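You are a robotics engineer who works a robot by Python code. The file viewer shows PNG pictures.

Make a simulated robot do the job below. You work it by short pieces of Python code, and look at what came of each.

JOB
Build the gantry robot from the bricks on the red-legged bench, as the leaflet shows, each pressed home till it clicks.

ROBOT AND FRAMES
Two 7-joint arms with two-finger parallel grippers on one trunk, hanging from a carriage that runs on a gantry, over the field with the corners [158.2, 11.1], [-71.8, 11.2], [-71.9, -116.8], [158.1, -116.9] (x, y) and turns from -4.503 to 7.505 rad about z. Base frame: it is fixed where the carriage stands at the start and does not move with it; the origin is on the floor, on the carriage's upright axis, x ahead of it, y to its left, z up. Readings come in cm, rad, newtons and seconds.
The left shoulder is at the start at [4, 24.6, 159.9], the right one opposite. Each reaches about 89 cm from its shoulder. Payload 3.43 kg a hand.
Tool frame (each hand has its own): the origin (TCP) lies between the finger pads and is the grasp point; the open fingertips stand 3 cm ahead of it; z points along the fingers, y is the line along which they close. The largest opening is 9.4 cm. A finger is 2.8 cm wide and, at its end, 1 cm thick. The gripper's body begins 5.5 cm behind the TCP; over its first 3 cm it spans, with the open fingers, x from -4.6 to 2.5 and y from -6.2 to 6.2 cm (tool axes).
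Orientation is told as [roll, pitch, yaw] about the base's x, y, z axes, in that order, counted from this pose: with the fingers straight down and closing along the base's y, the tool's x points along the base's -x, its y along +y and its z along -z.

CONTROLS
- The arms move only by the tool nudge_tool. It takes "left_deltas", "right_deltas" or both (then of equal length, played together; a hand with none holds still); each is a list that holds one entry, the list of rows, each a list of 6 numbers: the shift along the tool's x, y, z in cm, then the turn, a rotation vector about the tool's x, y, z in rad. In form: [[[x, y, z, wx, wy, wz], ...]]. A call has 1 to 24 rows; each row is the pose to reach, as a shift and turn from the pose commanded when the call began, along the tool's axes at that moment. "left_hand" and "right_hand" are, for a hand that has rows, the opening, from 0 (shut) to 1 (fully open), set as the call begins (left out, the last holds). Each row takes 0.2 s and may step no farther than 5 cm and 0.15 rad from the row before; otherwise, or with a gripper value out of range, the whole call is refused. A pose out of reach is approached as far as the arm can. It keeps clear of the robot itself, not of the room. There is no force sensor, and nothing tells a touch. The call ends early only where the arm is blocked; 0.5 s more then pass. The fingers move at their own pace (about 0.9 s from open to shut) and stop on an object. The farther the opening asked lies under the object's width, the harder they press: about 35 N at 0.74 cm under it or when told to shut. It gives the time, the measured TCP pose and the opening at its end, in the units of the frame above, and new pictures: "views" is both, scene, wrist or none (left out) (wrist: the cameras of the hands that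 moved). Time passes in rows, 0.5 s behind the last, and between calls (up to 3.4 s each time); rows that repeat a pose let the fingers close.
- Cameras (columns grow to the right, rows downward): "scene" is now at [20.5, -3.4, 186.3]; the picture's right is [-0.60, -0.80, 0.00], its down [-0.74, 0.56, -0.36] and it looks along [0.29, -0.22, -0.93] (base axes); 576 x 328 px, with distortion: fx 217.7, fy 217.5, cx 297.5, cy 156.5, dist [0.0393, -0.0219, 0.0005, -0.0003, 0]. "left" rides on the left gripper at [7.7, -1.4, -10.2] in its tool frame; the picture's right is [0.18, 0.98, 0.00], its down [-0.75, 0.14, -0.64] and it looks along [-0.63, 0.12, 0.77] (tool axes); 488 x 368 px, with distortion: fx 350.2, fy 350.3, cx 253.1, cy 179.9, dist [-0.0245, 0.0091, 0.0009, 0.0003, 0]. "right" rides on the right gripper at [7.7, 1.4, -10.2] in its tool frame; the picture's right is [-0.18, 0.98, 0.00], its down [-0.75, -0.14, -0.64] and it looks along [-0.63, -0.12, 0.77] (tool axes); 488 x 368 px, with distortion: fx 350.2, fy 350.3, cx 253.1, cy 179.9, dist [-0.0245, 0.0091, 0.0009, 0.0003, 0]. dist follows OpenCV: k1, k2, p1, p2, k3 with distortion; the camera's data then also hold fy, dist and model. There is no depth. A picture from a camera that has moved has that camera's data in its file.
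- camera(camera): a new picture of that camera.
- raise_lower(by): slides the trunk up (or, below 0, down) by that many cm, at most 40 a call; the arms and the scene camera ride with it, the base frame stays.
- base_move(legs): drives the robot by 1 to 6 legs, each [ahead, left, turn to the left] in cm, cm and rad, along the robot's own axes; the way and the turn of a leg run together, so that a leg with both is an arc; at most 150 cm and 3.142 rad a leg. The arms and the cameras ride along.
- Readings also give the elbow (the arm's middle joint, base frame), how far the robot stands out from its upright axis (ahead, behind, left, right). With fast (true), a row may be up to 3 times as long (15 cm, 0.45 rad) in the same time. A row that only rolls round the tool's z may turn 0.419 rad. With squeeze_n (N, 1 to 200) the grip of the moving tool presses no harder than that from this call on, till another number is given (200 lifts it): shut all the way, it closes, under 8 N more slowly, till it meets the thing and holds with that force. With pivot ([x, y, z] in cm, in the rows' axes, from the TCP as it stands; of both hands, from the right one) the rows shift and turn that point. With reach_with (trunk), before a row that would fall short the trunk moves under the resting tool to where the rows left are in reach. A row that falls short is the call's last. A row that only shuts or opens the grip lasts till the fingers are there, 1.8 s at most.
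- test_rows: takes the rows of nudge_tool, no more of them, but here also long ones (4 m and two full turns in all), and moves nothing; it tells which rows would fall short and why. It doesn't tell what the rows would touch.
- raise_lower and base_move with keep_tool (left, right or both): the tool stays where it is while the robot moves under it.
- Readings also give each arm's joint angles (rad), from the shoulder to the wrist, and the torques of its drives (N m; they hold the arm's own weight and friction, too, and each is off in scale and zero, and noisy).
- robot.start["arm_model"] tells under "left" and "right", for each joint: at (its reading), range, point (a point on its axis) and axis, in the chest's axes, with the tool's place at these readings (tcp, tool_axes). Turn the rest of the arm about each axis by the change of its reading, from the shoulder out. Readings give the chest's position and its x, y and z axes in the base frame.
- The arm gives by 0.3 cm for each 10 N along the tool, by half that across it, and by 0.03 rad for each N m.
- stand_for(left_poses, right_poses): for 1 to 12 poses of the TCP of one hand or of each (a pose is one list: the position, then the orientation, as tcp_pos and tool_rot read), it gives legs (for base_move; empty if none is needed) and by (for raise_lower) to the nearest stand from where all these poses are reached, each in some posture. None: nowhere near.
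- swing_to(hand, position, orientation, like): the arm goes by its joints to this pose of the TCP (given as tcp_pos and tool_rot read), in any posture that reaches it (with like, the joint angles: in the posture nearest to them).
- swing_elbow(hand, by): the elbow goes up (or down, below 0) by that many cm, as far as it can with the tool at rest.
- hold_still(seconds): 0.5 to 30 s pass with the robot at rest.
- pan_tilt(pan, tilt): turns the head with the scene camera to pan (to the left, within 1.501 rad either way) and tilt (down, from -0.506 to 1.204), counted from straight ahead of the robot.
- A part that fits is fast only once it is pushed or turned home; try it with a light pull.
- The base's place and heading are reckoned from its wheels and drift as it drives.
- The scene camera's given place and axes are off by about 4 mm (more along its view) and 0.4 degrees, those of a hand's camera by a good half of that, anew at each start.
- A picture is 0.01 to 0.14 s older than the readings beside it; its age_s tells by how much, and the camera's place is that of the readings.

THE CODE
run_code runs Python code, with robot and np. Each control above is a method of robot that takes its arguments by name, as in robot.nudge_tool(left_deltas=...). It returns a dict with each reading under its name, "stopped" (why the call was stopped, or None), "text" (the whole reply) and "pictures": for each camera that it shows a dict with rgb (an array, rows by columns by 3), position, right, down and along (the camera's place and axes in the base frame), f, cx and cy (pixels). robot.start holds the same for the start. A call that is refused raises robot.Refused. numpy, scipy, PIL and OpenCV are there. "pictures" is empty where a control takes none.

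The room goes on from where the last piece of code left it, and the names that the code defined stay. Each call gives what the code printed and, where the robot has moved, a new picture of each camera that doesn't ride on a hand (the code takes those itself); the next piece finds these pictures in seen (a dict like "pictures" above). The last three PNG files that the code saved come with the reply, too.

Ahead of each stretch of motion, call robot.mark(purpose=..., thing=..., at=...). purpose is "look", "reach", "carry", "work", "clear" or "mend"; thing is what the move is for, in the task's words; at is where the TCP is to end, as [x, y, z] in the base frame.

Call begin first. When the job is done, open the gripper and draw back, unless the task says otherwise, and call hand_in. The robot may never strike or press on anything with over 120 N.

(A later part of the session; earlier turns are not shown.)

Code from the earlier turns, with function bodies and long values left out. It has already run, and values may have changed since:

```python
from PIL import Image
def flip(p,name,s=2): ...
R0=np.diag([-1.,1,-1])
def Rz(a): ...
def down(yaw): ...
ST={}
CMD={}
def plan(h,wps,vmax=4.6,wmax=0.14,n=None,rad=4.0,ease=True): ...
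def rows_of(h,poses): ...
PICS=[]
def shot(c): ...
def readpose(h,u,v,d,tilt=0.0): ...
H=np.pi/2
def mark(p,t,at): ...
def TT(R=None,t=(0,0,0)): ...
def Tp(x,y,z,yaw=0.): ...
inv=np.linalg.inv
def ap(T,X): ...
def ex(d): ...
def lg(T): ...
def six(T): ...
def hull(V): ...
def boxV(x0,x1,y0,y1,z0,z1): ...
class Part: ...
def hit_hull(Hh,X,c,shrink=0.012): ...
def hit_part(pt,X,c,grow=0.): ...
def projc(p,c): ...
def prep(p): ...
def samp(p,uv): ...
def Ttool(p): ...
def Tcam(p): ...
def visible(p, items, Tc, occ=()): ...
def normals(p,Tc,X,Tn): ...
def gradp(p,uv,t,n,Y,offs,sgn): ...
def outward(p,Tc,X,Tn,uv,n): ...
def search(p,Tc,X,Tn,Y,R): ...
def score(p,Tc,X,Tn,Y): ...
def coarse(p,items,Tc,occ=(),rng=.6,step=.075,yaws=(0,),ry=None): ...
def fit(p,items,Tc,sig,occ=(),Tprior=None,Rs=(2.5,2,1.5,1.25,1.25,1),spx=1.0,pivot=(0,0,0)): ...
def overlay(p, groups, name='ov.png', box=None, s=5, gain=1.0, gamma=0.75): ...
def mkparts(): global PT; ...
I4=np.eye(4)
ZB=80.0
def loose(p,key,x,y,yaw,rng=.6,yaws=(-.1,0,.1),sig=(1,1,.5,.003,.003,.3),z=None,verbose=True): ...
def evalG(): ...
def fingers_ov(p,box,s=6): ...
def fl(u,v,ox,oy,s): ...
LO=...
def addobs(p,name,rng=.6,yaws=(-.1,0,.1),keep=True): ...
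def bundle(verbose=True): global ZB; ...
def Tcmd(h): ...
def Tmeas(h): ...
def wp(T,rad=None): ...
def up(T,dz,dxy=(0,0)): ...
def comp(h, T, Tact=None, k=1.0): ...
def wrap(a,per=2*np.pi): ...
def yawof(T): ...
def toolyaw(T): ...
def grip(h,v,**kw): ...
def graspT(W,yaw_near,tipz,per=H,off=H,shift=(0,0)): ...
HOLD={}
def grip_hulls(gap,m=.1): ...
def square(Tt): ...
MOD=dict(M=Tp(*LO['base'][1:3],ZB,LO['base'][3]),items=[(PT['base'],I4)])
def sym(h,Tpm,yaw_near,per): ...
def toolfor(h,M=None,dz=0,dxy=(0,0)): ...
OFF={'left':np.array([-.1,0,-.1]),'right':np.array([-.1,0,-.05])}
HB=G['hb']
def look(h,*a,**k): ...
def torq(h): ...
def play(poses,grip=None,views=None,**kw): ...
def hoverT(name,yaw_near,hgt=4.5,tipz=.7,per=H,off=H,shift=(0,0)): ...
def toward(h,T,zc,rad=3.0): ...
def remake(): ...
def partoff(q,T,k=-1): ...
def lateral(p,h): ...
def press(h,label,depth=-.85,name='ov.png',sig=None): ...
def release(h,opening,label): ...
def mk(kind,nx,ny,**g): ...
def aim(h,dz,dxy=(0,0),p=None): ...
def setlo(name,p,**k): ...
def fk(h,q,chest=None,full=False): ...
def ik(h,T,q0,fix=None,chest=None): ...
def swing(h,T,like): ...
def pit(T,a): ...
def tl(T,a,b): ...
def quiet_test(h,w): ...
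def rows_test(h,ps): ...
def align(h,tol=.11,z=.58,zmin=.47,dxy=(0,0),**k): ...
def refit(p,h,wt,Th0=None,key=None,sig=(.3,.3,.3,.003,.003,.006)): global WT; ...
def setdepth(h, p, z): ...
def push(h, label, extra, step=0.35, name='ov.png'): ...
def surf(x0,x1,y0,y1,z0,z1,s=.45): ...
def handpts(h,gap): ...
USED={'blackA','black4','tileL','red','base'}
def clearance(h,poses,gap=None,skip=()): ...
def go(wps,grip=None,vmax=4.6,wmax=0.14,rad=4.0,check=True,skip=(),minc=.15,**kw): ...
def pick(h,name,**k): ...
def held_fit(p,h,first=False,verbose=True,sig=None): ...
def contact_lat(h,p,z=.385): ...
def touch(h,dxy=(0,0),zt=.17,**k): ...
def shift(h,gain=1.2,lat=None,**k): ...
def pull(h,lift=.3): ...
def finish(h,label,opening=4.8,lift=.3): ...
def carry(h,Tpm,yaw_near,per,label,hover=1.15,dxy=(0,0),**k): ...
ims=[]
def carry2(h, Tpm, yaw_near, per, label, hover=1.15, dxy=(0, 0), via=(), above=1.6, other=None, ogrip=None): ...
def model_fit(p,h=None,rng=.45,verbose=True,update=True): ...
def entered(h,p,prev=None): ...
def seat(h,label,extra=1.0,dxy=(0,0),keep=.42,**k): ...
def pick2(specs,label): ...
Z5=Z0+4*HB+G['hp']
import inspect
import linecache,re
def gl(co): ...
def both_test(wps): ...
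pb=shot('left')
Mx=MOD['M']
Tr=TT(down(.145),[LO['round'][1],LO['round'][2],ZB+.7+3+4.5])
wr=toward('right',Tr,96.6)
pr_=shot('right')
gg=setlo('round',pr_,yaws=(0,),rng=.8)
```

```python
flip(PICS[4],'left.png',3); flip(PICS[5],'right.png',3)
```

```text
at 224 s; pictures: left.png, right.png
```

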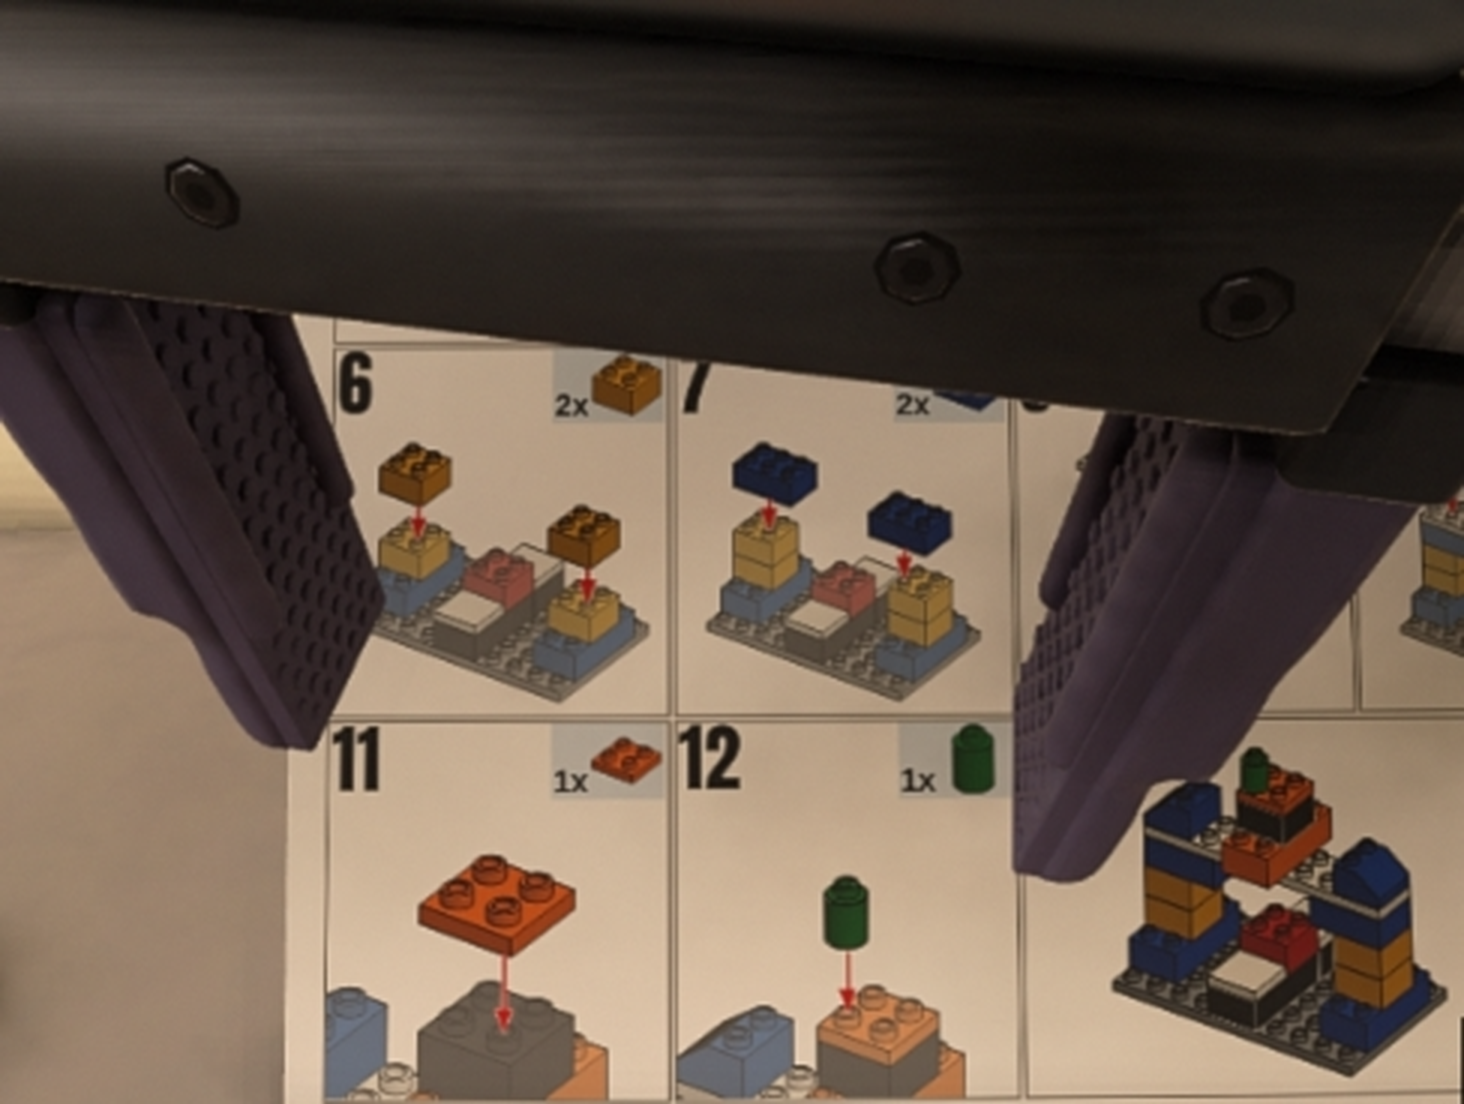

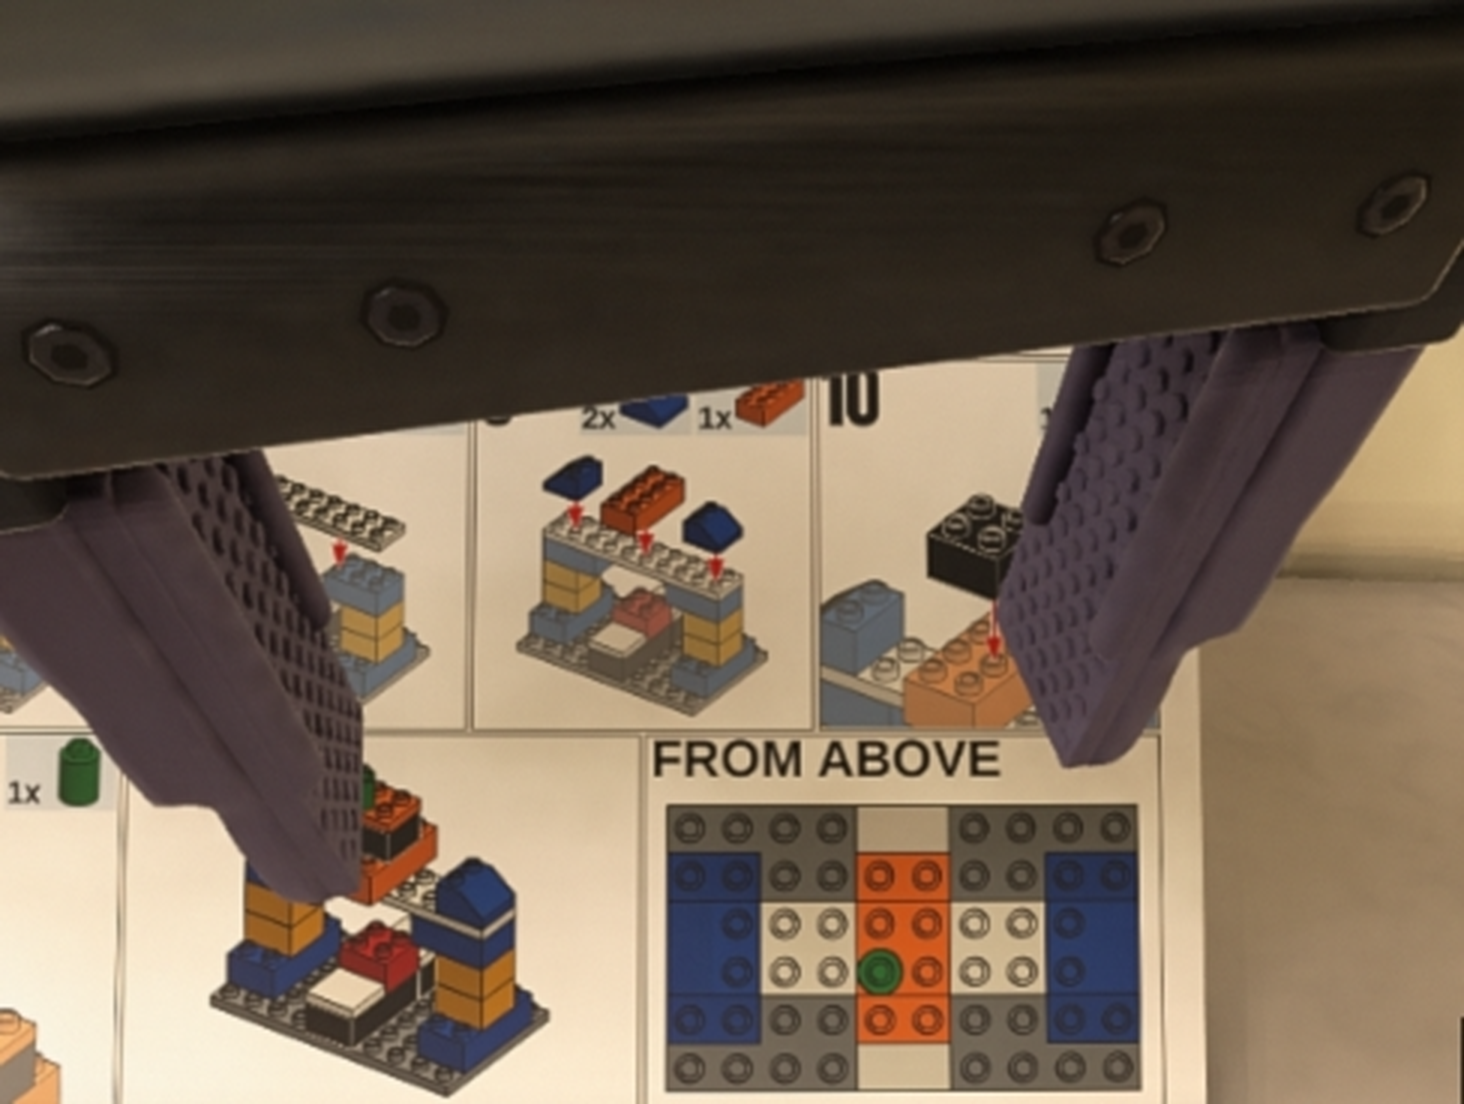

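```python
print([(pt.nx if hasattr(pt,'nx') else None,pt.ny if hasattr(pt,'ny') else None,np.round(T_[:3,3],2).tolist(),round(yawof(T_),2)) for pt,T_ in MOD['items'][:6]])
LO['round'][3]=.145
def descend(h,name,p_,tipz):
    key,x,y,a=LO[name]; W=Tp(x,y,ZB+.02,a); A=Ttool(p_); Tg=graspT(W,toolyaw(A),tipz,H,H); C=comp(h,Tg,A,k=1.0)
    C[:2,3]=.5*C[:2,3]+.5*(Tg[:2,3]-OFF[h][:2]); C[2,3]=.5*C[2,3]+.5*(Tg[2,3]-OFF[h][2])
    C[:3,:3]=Tcmd(h)[:3,:3]; hgt=A[2,3]-Tg[2,3]
    return [wp(up(C,hgt*.55),1.5),wp(C)],W,Tg
wr,Wround,Tground=descend('right','round',pr_,.65)
A=Tcmd('left')
via=[wp(up(A,5.5),4.),wp(TT(down(.05),[37,-11.2,97.8]),5.)]
r_=carry2('left',Tp(0,0,Z5+HB),.145,H,'black 2x2 brick',via=via,above=1.7,other={'right':wr})
p=look('left',rng=.6); print(Tmeas('right')[:3,3]-Tground[:3,3])
```

```text
[(10, 6, [0.0, 0.0, 0.0], np.float64(0.0)), (2, 2, [0.0, 3.2, 0.64], np.float64(0.0)), (2, 4, [0.0, -1.6, 0.64], np.float64(0.0)), (2, 2, [0.0, 3.2, 2.56], np.float64(0.0)), (2, 2, [0.0, 0.0, 2.56], np.float64(0.0)), (2, 2, [0.0, -3.2, 2.56], np.float64(1.57))]
  clearance left [('model16', (0.75, 14.0)), ('model17', (2.4, 12.2)), ('model14', (2.67, 14.0))]
  clearance right [('round', (0.96, 1.0)), ('model16', (2.88, 1.0)), ('model14', (3.12, 1.0))]
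left t=227.4 pos [ 53.41 -10.76  96.  ] rot [-0.003  0.004  0.146] gap 3.05 err [-0.096  0.274 -0.074] [-0.003  0.003  0.001] chest 141.76 stopped None
right t=227.4 pos [ 67.85 -18.67  83.74] rot [-0.005  0.001  0.145] gap 3.53 err [-0.196 -0.428  0.106] [-0.005  0.     0.   ] chest 141.76 stopped None
held b22 in tool [ 0.026 -0.011 -3.765  0.     0.     0.   ] change [ 0.03   0.012 -0.037] good 156 rms 0.31
model [ 53.478 -10.831  80.115  -0.001   0.001   0.152] n 841 good 527 rms 0.34 sd [0.01  0.008 0.018 0.001 0.001 0.001]
>>> brick - goal (model axes) [-0.063  0.045  1.24  -0.002  0.003 -0.006]
[ 0.006 -0.159  0.004]
at 227 s; pictures: scene, ov.png
```

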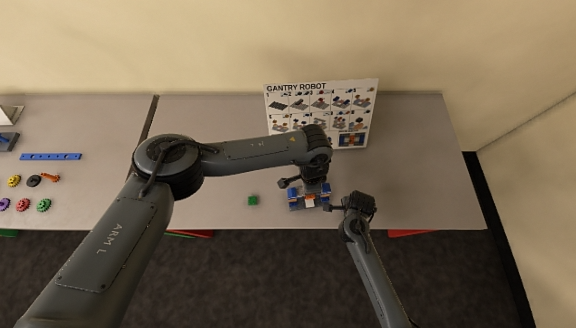

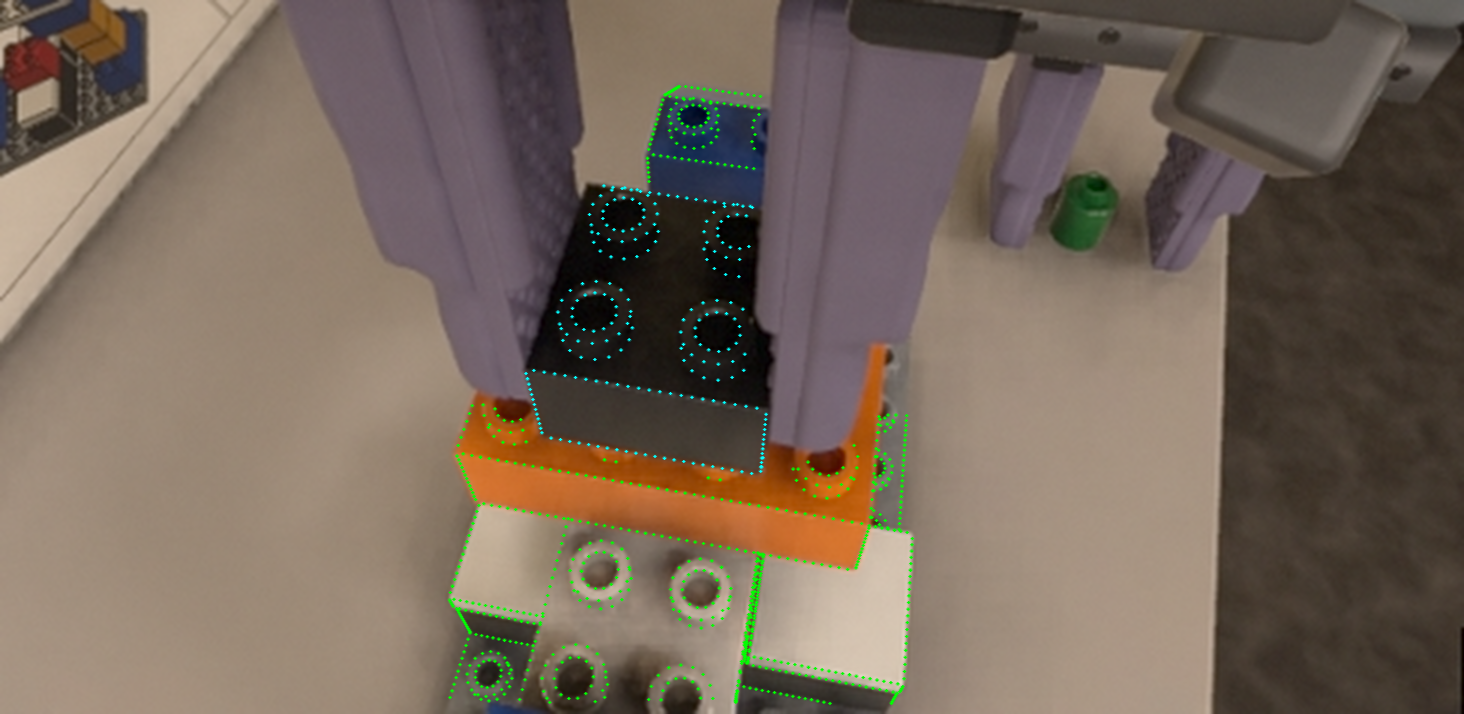

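```python
p=seat('left','black 2x2 brick',1.0)
```

```text
left t=228.2 pos [ 53.39 -10.91  94.98] rot [-0.003  0.004  0.146] gap 3.05 err [-0.158  0.142 -0.024] [-0.003  0.003 -0.005] chest 141.77 stopped None
held b22 in tool [ 0.022 -0.01  -3.761  0.     0.001  0.   ] change [-0.004  0.001  0.004] good 152 rms 0.33
model [ 53.364 -10.981  80.029  -0.002   0.003   0.149] n 840 good 510 rms 0.38 sd [0.009 0.007 0.017 0.001 0.001 0.001]
>>> brick - goal (model axes) [ 0.013  0.019  0.31  -0.     0.002 -0.003]
    in contact: lateral [-0.034  0.007] torque change [-2.31  0.06 -1.01 -0.91  0.26 -0.13 -0.14]
left t=229.3 pos [ 53.52 -10.94  94.7 ] rot [-0.006 -0.002  0.145] gap 3.05 err [-0.028  0.112  0.696] [-0.005 -0.003 -0.006] chest 141.83 stopped None
held b22 in tool [ 0.022 -0.013 -3.756  0.     0.     0.   ] change [-0.001 -0.003  0.005] good 155 rms 0.31
model [ 53.549 -11.04   80.086  -0.004   0.001   0.148] n 835 good 495 rms 0.40 sd [0.01  0.007 0.016 0.001 0.001 0.001]
>>> brick - goal (model axes) [ 0.009  0.023 -0.022 -0.002 -0.002 -0.003]
torque change [-5.95  1.   -3.98 -2.45  0.93 -0.66  0.28]
at 229 s; pictures: scene, ov.png
```

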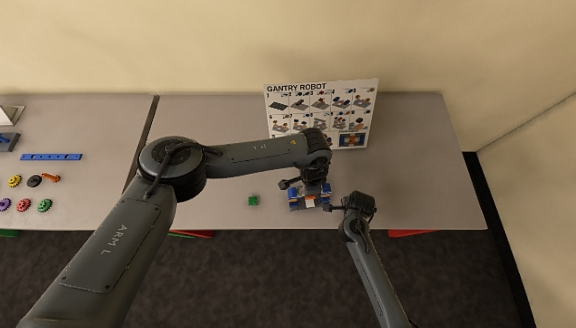

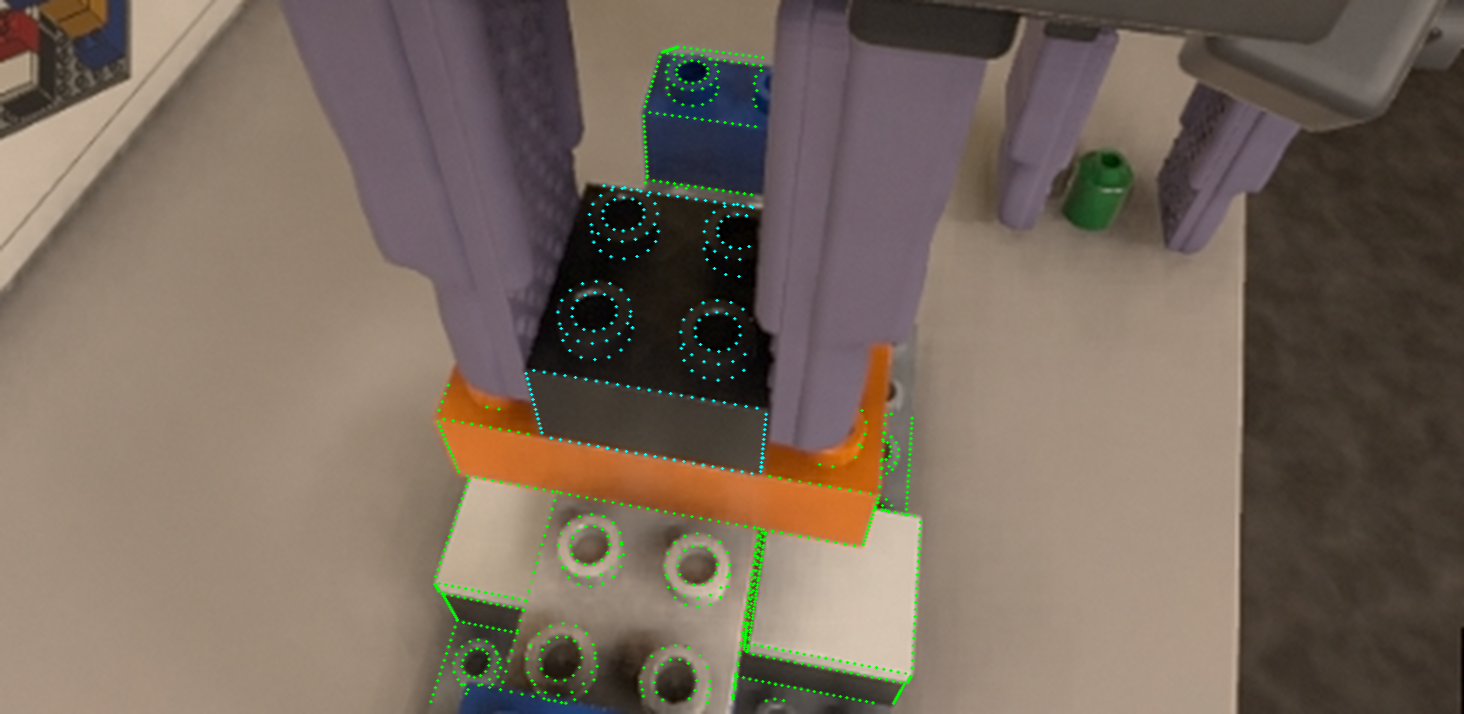

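```python
p=finish('left','black 2x2 brick',opening=4.8)
A=Tcmd('left'); Th=hoverT('oplate',0,hgt=4.0,tipz=.13); Thc=up(Th,-OFF['left'][2],-OFF['left'][:2])
wl=[wp(up(A,97.9-A[2,3]),1.5),wp(TT(down(.08),[38,-12.8,97.9]),5.),wp(up(Thc,2.5),2.5),wp(Thc)]
mark('reach','orange 2x2 plate',Th[:3,3]-[0,0,4]); r_=go({'left':wl},grip={'left':.55})
po=shot('left'); gg=setlo('oplate',po); overlay(po,[gg],'a.png',(0,100,488,368),3)
```

```text
left t=230.1 pos [ 53.26 -11.    94.88] rot [ 0.004 -0.003  0.154] gap 3.05 err [-0.288  0.052 -0.254] [ 0.005 -0.003  0.003] chest 141.79 stopped None
PULL: hand rose 0.18 brick - goal [ 0.007  0.011 -0.015  0.002 -0.002 -0.001] good 501 of 495 HOLDS
left t=230.4 pos [ 53.39 -11.01  94.67] rot [ 0.002 -0.001  0.154] gap 3.05 err [-0.158  0.042 -0.134] [ 0.002 -0.001  0.003] chest 141.81 stopped None
left t=231.2 pos [ 53.47 -11.01  94.48] rot [ 0.002 -0.001  0.154] gap 4.83 err [-0.078  0.042 -0.324] [ 0.002 -0.001  0.003] chest 141.8 stopped None
released; model [ 53.396 -11.004  80.059  -0.001   0.002   0.155] good 901 rms 0.43 | part offset [-0.03  -0.008  0.028  0.     0.    -0.001] rms 0.33
  clearance left [('model16', (0.7, 0.2)), ('model18', (0.83, 0.6)), ('model14', (2.74, 0.2))]
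left t=234.9 pos [ -7.49 -19.16  87.1 ] rot [-0.003 -0.005 -0.13 ] gap 5.14 err [-0.224 -0.085 -0.346] [-0.004 -0.005 -0.001] chest 141.66 stopped None
oplate left p22 [ -7.397 -18.998  80.026   0.      0.     -0.132] n 301 good 195 rms 0.38 sd [0.019 0.008 0.041]
at 235 s; pictures: scene, rel.png, a.png
```

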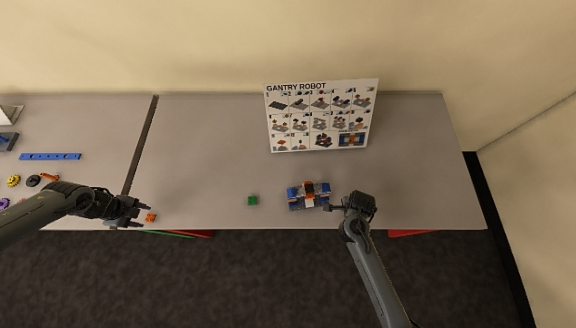

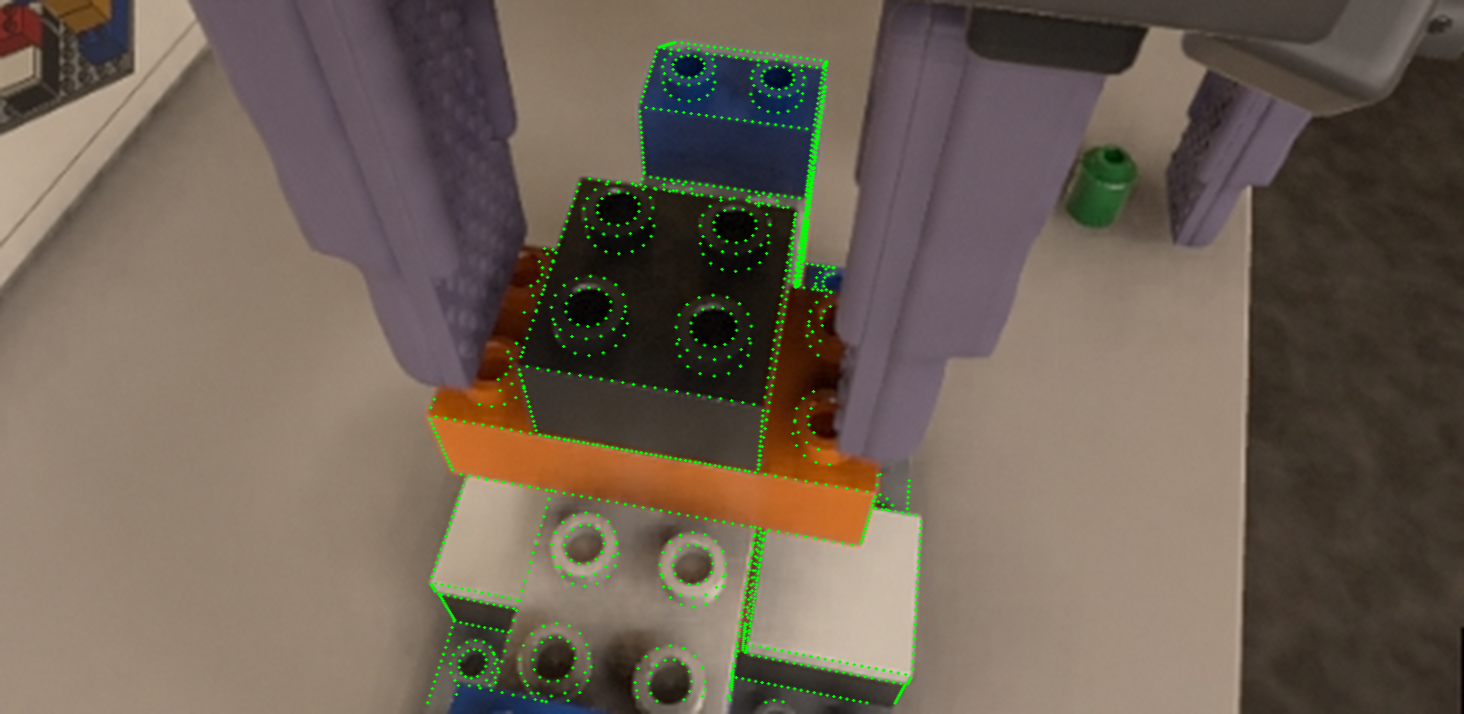

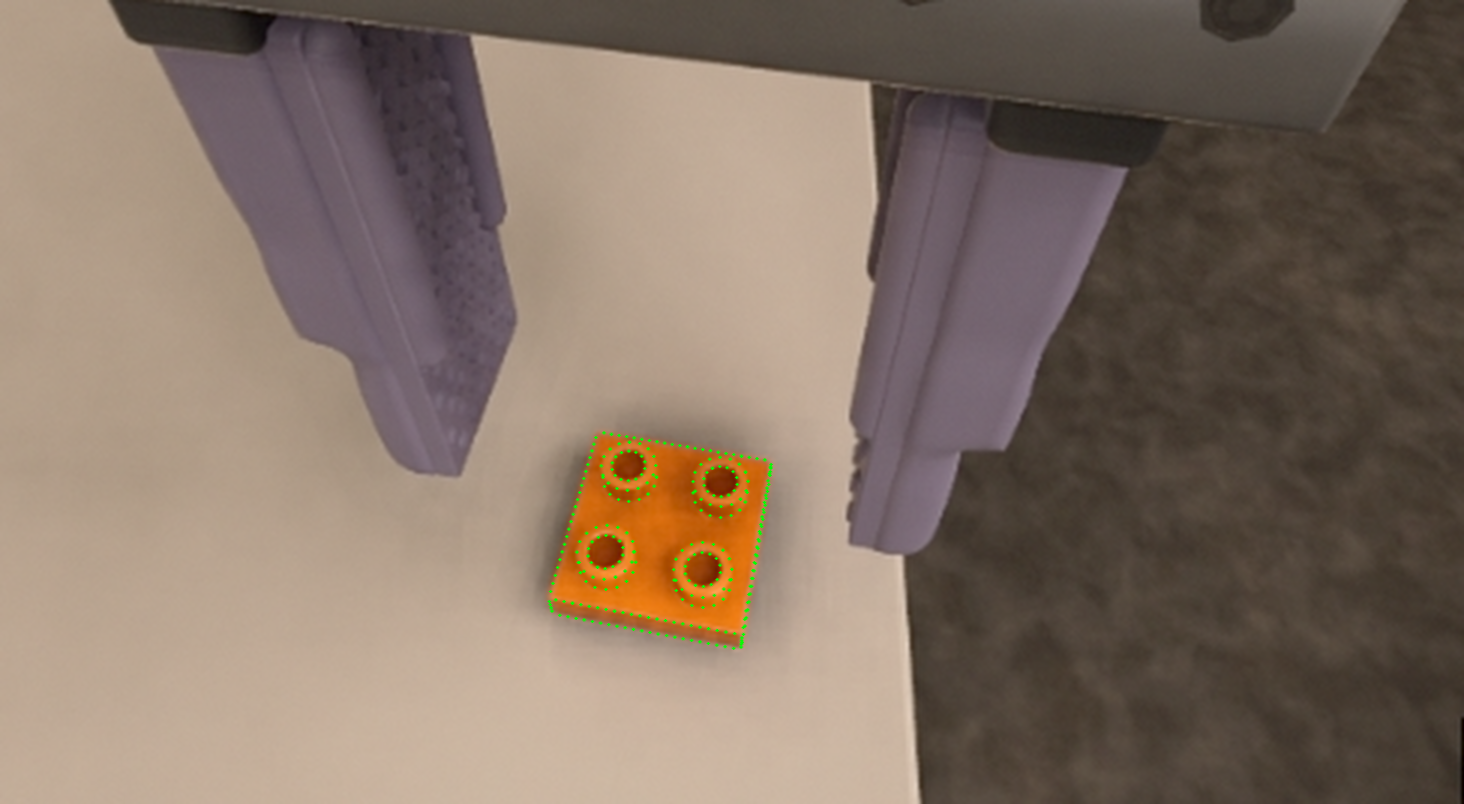

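```python
key,x,y,a=LO['oplate']; Wpl=Tp(x,y,ZB,a); Tgp=graspT(Wpl,toolyaw(Ttool(po)),.12)
C=up(Tgp,.17,(.2,-.1)); C[:3,:3]=Rz(wrap(toolyaw(Tgp)-toolyaw(Ttool(po))))@Tcmd('left')[:3,:3]
mark('reach','orange 2x2 plate',Tgp[:3,3]); r_=go({'left':[wp(up(C,2.1),1.5),wp(C)]},vmax=2.4)
e=Tmeas('left')[:3,3]-Tgp[:3,3]; print('at grasp, error',e)
assert -.13<e[2]<.1
play({h:[CMD[h]] for h in ('left','right')},{'left':0,'right':0}); ims=[]
for h,name,W,Tg in (('left','oplate',Wpl,Tgp),('right','round',Wround,Tground)):
    key=LO[name][0]; Tm=Tmeas(h); Tm[:3,3]=(Tm[:3,3]+Tg[:3,3])/2; T0=square(inv(Tm)@W); HOLD[h]=dict(key=key,name=name,T=T0,T0=T0); USED.add(name)
    print(h,'prior',six(TT(R0)@T0))
    q=shot(h); T=held_fit(q,h,True); ims.append(overlay(q,[([(PT[key],I4)],T,())],None,(160,150,320,330),4))
Image.fromarray(np.hstack(ims)).save('held.png')
```

```text
clearance left [('oplate', (0.98, 1.6))]
left t=235.5 pos [ -7.39 -18.91  83.02] rot [-0.006 -0.007 -0.13 ] gap 5.12 err [-0.193  0.188 -0.336] [-0.007 -0.006  0.001] chest 141.67 stopped None
at grasp, error [ 0.007  0.088 -0.166]
Traceback (most recent call last):
  File "code108", line 5, in <module>
    assert -.13<e[2]<.1
           ^^^^^^^^^^^^
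AssertionError
at 236 s; pictures: scene
```

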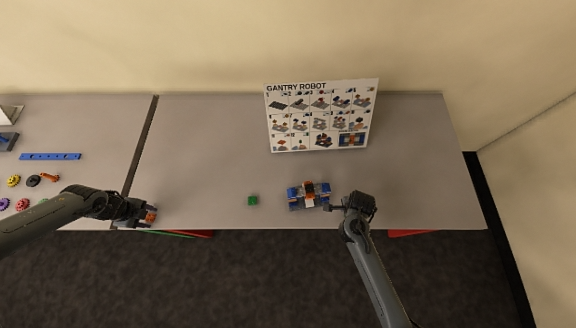

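```python
q=shot('left'); key,x,y,a=LO['oplate']
W_,gg,inf=loose(q,key,x,y,a,.4,(0,),sig=(1,1,.3,.002,.002,.3))
print('plate in tool',six(TT(R0)@inv(Ttool(q))@W_)); overlay(q,[gg],'a.png',(100,130,400,368),4)
print(ST['r']['text'])
```

```text
left p22 [ -7.326 -18.974  79.725  -0.      0.     -0.131] n 301 good 189 rms 0.41 sd [0.022 0.007 0.036]
plate in tool [ 0.048 -0.035 -3.296  0.006  0.007 -0.001]
time: 235.5
left_tcp_pos: [-7.39, -18.91, 83.02]
left_tool_rot: [-0.006, -0.007, -0.13]
left_finger_gap: 5.12
left_joint angles: [1.15, 1.115, -2.173, 1.22, -0.583, 0.119, 0.096]
left_joint torques: [14.89, 7.08, 4.07, -2.05, 0.16, -0.18, -0.08]
left_elbow: [-4.48, -35.34, 132.82]
right_tcp_pos: [67.96, -18.69, 83.72]
right_tool_rot: [-0.005, 0.001, 0.145]
right_finger_gap: 3.53
right_joint angles: [-0.159, 0.007, -0.298, 1.676, 0.688, -1.511, 1.037]
right_joint torques: [7.97, -2.67, -0.08, 7.77, -0.1, 0.15, -0.06]
right_elbow: [73.4, -52.65, 107.55]
left joints allow a turn about the tool's z of: [3.142, -3.142]
trunk travel left (down, up): [-57.1, 21.0]
robot x, y, heading: [49.68, -54.25, 1.572]
stands out: [40.7, 9.4, 67.3, 30.7]
chest position: [49.57, -54.15, 141.67]
chest axes: [[-0.0027, 1.0, 0.0], [-1.0, -0.0027, -0.0002], [-0.0002, 0.0, 1.0]]
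head pan, tilt: [-0.002, 1.152]
at 236 s; pictures: a.png
```

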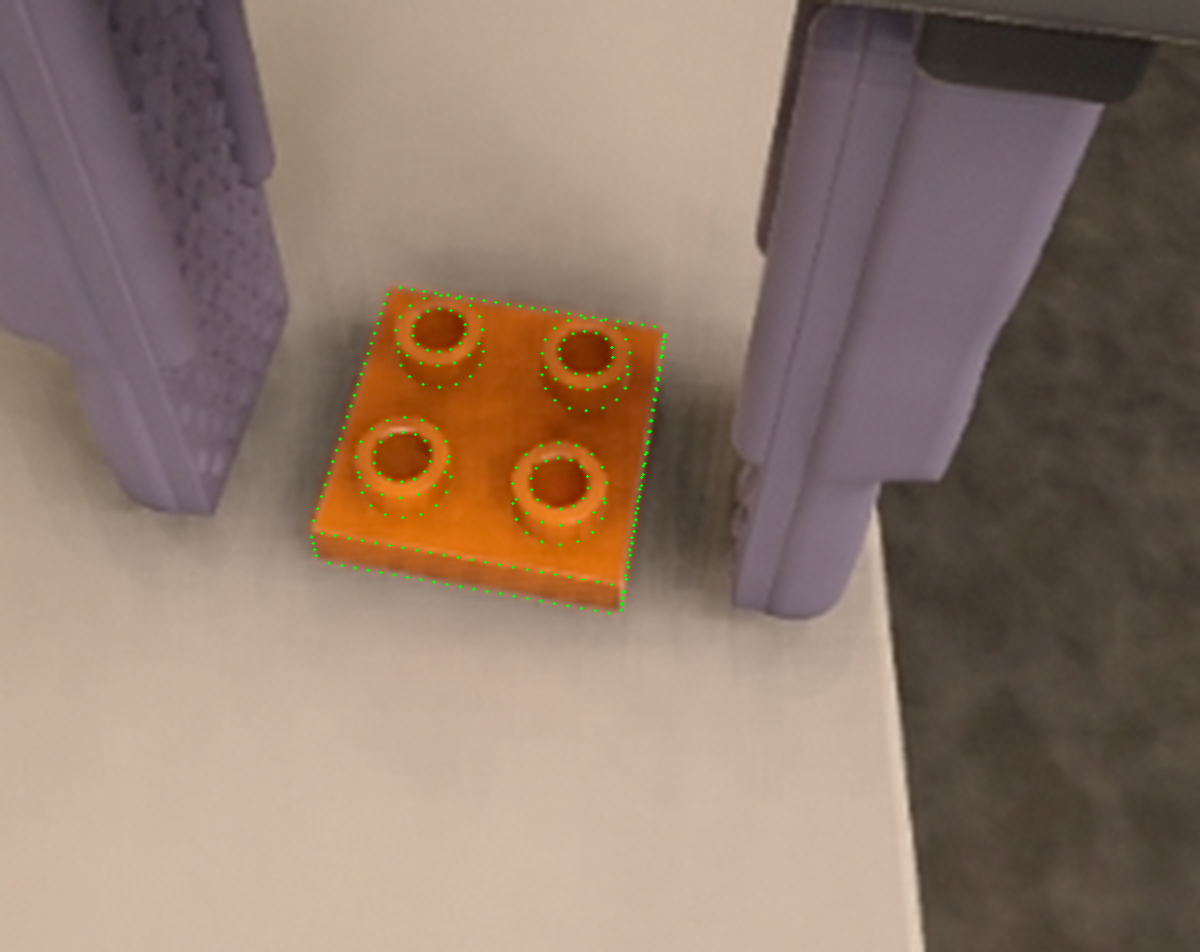

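```python
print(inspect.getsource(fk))
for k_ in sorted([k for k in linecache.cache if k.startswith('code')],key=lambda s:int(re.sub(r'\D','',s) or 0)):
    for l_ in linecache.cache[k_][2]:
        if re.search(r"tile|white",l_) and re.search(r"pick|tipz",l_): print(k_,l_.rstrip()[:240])
print(PICS[-1].keys())
for nm,p_ in (('hover',po),('now',q)):
    W_,gg,inf=loose(p_,key,x,y,a,.4,(0,),sig=(1,1,1,.002,.002,.3)); print(nm,'TCP z',Ttool(p_)[2,3],'plate in tool',six(TT(R0)@inv(Ttool(p_))@W_))
```

```text
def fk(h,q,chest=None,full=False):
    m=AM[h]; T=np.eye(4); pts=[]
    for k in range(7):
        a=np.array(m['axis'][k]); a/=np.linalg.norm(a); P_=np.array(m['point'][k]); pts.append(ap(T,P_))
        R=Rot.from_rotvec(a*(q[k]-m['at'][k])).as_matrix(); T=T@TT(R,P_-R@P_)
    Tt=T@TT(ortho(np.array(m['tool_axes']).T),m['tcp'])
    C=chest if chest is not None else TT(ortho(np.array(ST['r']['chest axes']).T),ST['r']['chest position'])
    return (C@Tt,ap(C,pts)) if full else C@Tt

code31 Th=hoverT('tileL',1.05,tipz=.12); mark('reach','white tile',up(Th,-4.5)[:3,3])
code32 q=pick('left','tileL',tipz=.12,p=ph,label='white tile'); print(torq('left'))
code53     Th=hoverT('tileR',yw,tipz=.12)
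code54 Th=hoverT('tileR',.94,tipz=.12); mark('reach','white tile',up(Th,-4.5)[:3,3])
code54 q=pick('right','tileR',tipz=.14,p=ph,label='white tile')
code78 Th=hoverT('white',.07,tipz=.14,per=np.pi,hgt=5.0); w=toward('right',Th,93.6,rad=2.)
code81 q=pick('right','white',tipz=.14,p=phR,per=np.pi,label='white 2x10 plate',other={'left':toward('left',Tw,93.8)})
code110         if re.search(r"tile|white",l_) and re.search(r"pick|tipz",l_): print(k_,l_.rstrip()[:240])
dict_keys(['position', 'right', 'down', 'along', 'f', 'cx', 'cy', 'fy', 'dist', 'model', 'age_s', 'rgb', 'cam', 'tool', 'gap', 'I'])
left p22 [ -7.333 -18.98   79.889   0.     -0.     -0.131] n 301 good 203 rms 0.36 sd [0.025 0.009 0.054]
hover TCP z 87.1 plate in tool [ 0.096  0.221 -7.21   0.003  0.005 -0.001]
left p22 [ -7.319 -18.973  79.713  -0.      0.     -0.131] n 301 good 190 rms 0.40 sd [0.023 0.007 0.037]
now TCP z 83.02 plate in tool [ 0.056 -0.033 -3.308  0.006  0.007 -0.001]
at 236 s; pictures: none, as the robot has not moved
```

```python
Tin=inv(Ttool(q))@W_
mark('reach','orange 2x2 plate',Tgp[:3,3])
play({'left':[wp(up(Tcmd('left'),-.1))],'right':[CMD['right']]},{'left':0,'right':0}); ims=[]
for h,name in (('left','oplate'),('right','round')):
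    key=LO[name][0]
    if h=='left': T0=square(TT(None,[0,0,-.1])@Tin)
    else:
        Tm=Tmeas(h); Tm[:3,3]=(Tm[:3,3]+Tground[:3,3])/2; T0=square(inv(Tm)@Wround)
    HOLD[h]=dict(key=key,name=name,T=T0,T0=T0); USED.add(name)
    print(h,'prior',six(TT(R0)@T0))
    q=shot(h); T=held_fit(q,h,True); ims.append(overlay(q,[([(PT[key],I4)],T,())],None,(160,150,320,330),4))
Image.fromarray(np.hstack(ims)).save('held.png')
```

```text
left t=236.5 pos [ -7.37 -18.94  83.02] rot [ 0.    -0.005 -0.129] gap 3.09 err [-0.173  0.158 -0.236] [-0.001 -0.005  0.002] chest 141.66 stopped None
right t=236.5 pos [ 67.92 -18.69  83.71] rot [-0.005  0.001  0.145] gap 1.44 err [-0.126 -0.448  0.076] [-0.005  0.     0.   ] chest 141.66 stopped None
left prior [ 0.056  0.    -3.208  0.     0.007 -0.   ]
held p22 in tool [ 0.258  0.018 -3.143 -0.     0.007  0.001] change [0.201 0.018 0.067] good 123 rms 0.41
right prior [-0.021  0.    -3.637  0.    -0.001 -0.   ]
held round in tool [ 0.115  0.022 -3.626 -0.    -0.001 -0.   ] change [0.136 0.022 0.011] good 32 rms 0.46
at 237 s; pictures: scene, held.png
```

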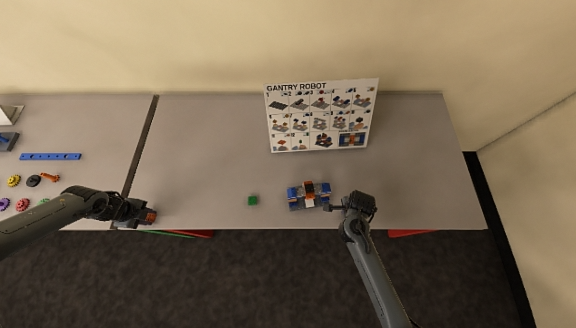

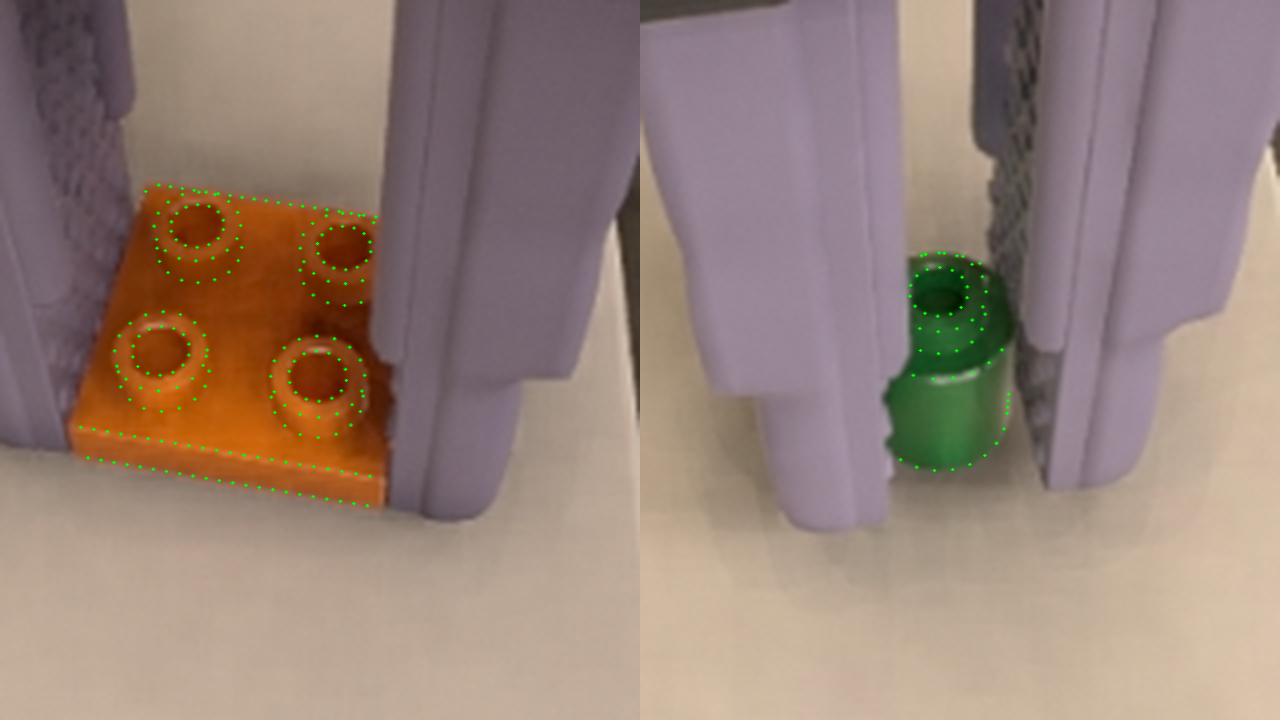

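```python
HOLD['left']['T0']=square(HOLD['left']['T']); HOLD['right']['T0']=square(HOLD['right']['T'])
A=Tcmd('left')
via=[wp(up(A,5.),4.),wp(TT(down(.08),[37,-12.6,98.8]),5.)]
r_=carry2('left',Tp(0,0,Z5+2*HB),.15,H,'orange 2x2 plate',via=via,above=1.6)
p=look('left',rng=.6)
```

```text
clearance left [('model18', (0.75, 16.0)), ('model16', (2.67, 16.0)), ('model17', (4.13, 12.8))]
left t=240.3 pos [ 53.24 -11.07  97.29] rot [ 0.002 -0.007  0.152] gap 3.09 err [-0.002  0.075 -0.116] [ 0.002  0.    -0.002] chest 142.02 stopped None
held p22 in tool [ 0.216  0.005 -3.079 -0.     0.007  0.001] change [-0.042 -0.013  0.063] good 135 rms 0.36
model [ 53.424 -10.989  80.142  -0.001   0.002   0.153] n 942 good 588 rms 0.37 sd [0.011 0.008 0.018 0.001 0.001 0.001]
>>> brick - goal (model axes) [ 0.013 -0.052  1.271  0.003 -0.002  0.001]
at 240 s; pictures: scene, ov.png
```

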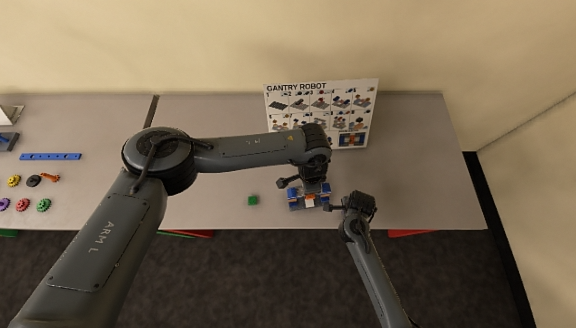

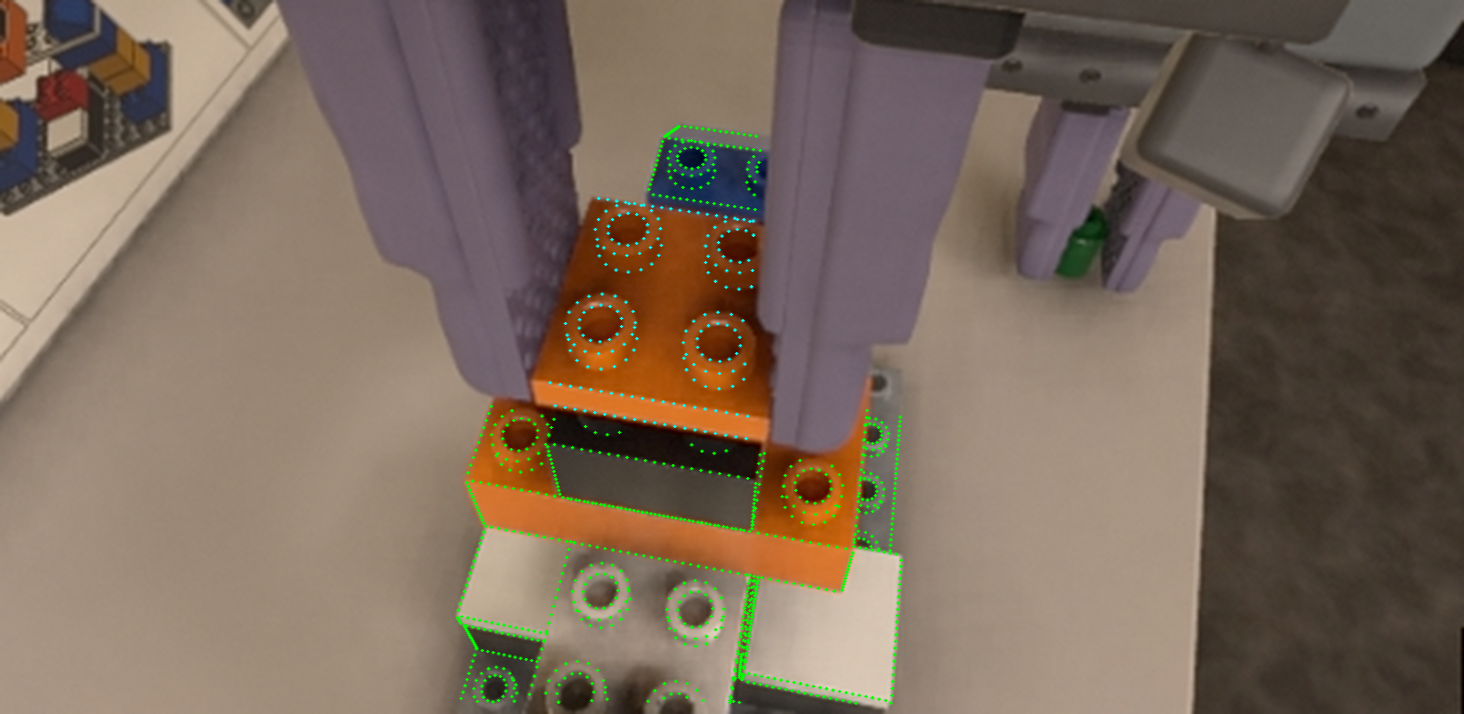

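```python
p=seat('left','orange 2x2 plate',1.0)
```

```text
left t=241.1 pos [ 53.17 -11.12  96.18] rot [ 0.004 -0.007  0.15 ] gap 3.09 err [-0.058 -0.001 -0.126] [ 0.004  0.001 -0.004] chest 142.01 stopped None
held p22 in tool [ 0.218  0.006 -3.079 -0.     0.007  0.001] change [ 0.002  0.001 -0.001] good 132 rms 0.37
model [ 53.289 -11.03   80.037   0.      0.003   0.152] n 931 good 583 rms 0.35 sd [0.01  0.008 0.018 0.001 0.001 0.001]
>>> brick - goal (model axes) [ 0.073 -0.051  0.266  0.004 -0.003 -0.001]
    in contact: lateral [-0.003 -0.07 ] torque change [-0.84 -0.17 -0.78 -0.03  0.14 -0.13  0.08]
left t=241.9 pos [ 53.09 -11.01  96.28] rot [ 0.004 -0.008  0.15 ] gap 3.09 err [-0.13   0.026 -0.026] [ 0.004 -0.    -0.004] chest 142.0 stopped None
held p22 in tool [ 0.216  0.007 -3.077 -0.     0.007  0.001] change [-0.002  0.001  0.002] good 132 rms 0.38
model [ 53.31  -11.011  80.139   0.001   0.002   0.152] n 906 good 551 rms 0.36 sd [0.01  0.008 0.018 0.001 0.001 0.001]
>>> brick - goal (model axes) [-0.002  0.06   0.266  0.003 -0.003 -0.   ]
    in contact: lateral [-0.078  0.042] torque change [-0.67  0.46 -0.45  0.27  0.15  0.    0.04]
left t=242.7 pos [ 53.17 -10.99  96.27] rot [ 0.002 -0.007  0.15 ] gap 3.09 err [-0.15   0.081 -0.036] [ 0.002  0.    -0.004] chest 142.0 stopped None
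held p22 in tool [ 0.216  0.005 -3.076 -0.     0.007  0.001] change [-0.    -0.002  0.001] good 132 rms 0.37
model [ 53.272 -11.011  80.088  -0.001   0.003   0.152] n 907 good 548 rms 0.38 sd [0.01  0.008 0.018 0.001 0.001 0.001]
>>> brick - goal (model axes) [ 0.105  0.038  0.308  0.002 -0.003 -0.001]
    in contact: lateral [0.055 0.026] torque change [ 0.55  0.13  0.32  0.49  0.07 -0.05 -0.03]
Traceback (most recent call last):
  File "code113", line 1, in <module>
    p=seat('left','orange 2x2 plate',1.0)
  File "code77", line 14, in seat
    assert entered(h,p,prev),'not on the studs'
           ~~~~~~~^^^^^^^^^^
AssertionError: not on the studs
at 243 s; pictures: scene, ov.png
```

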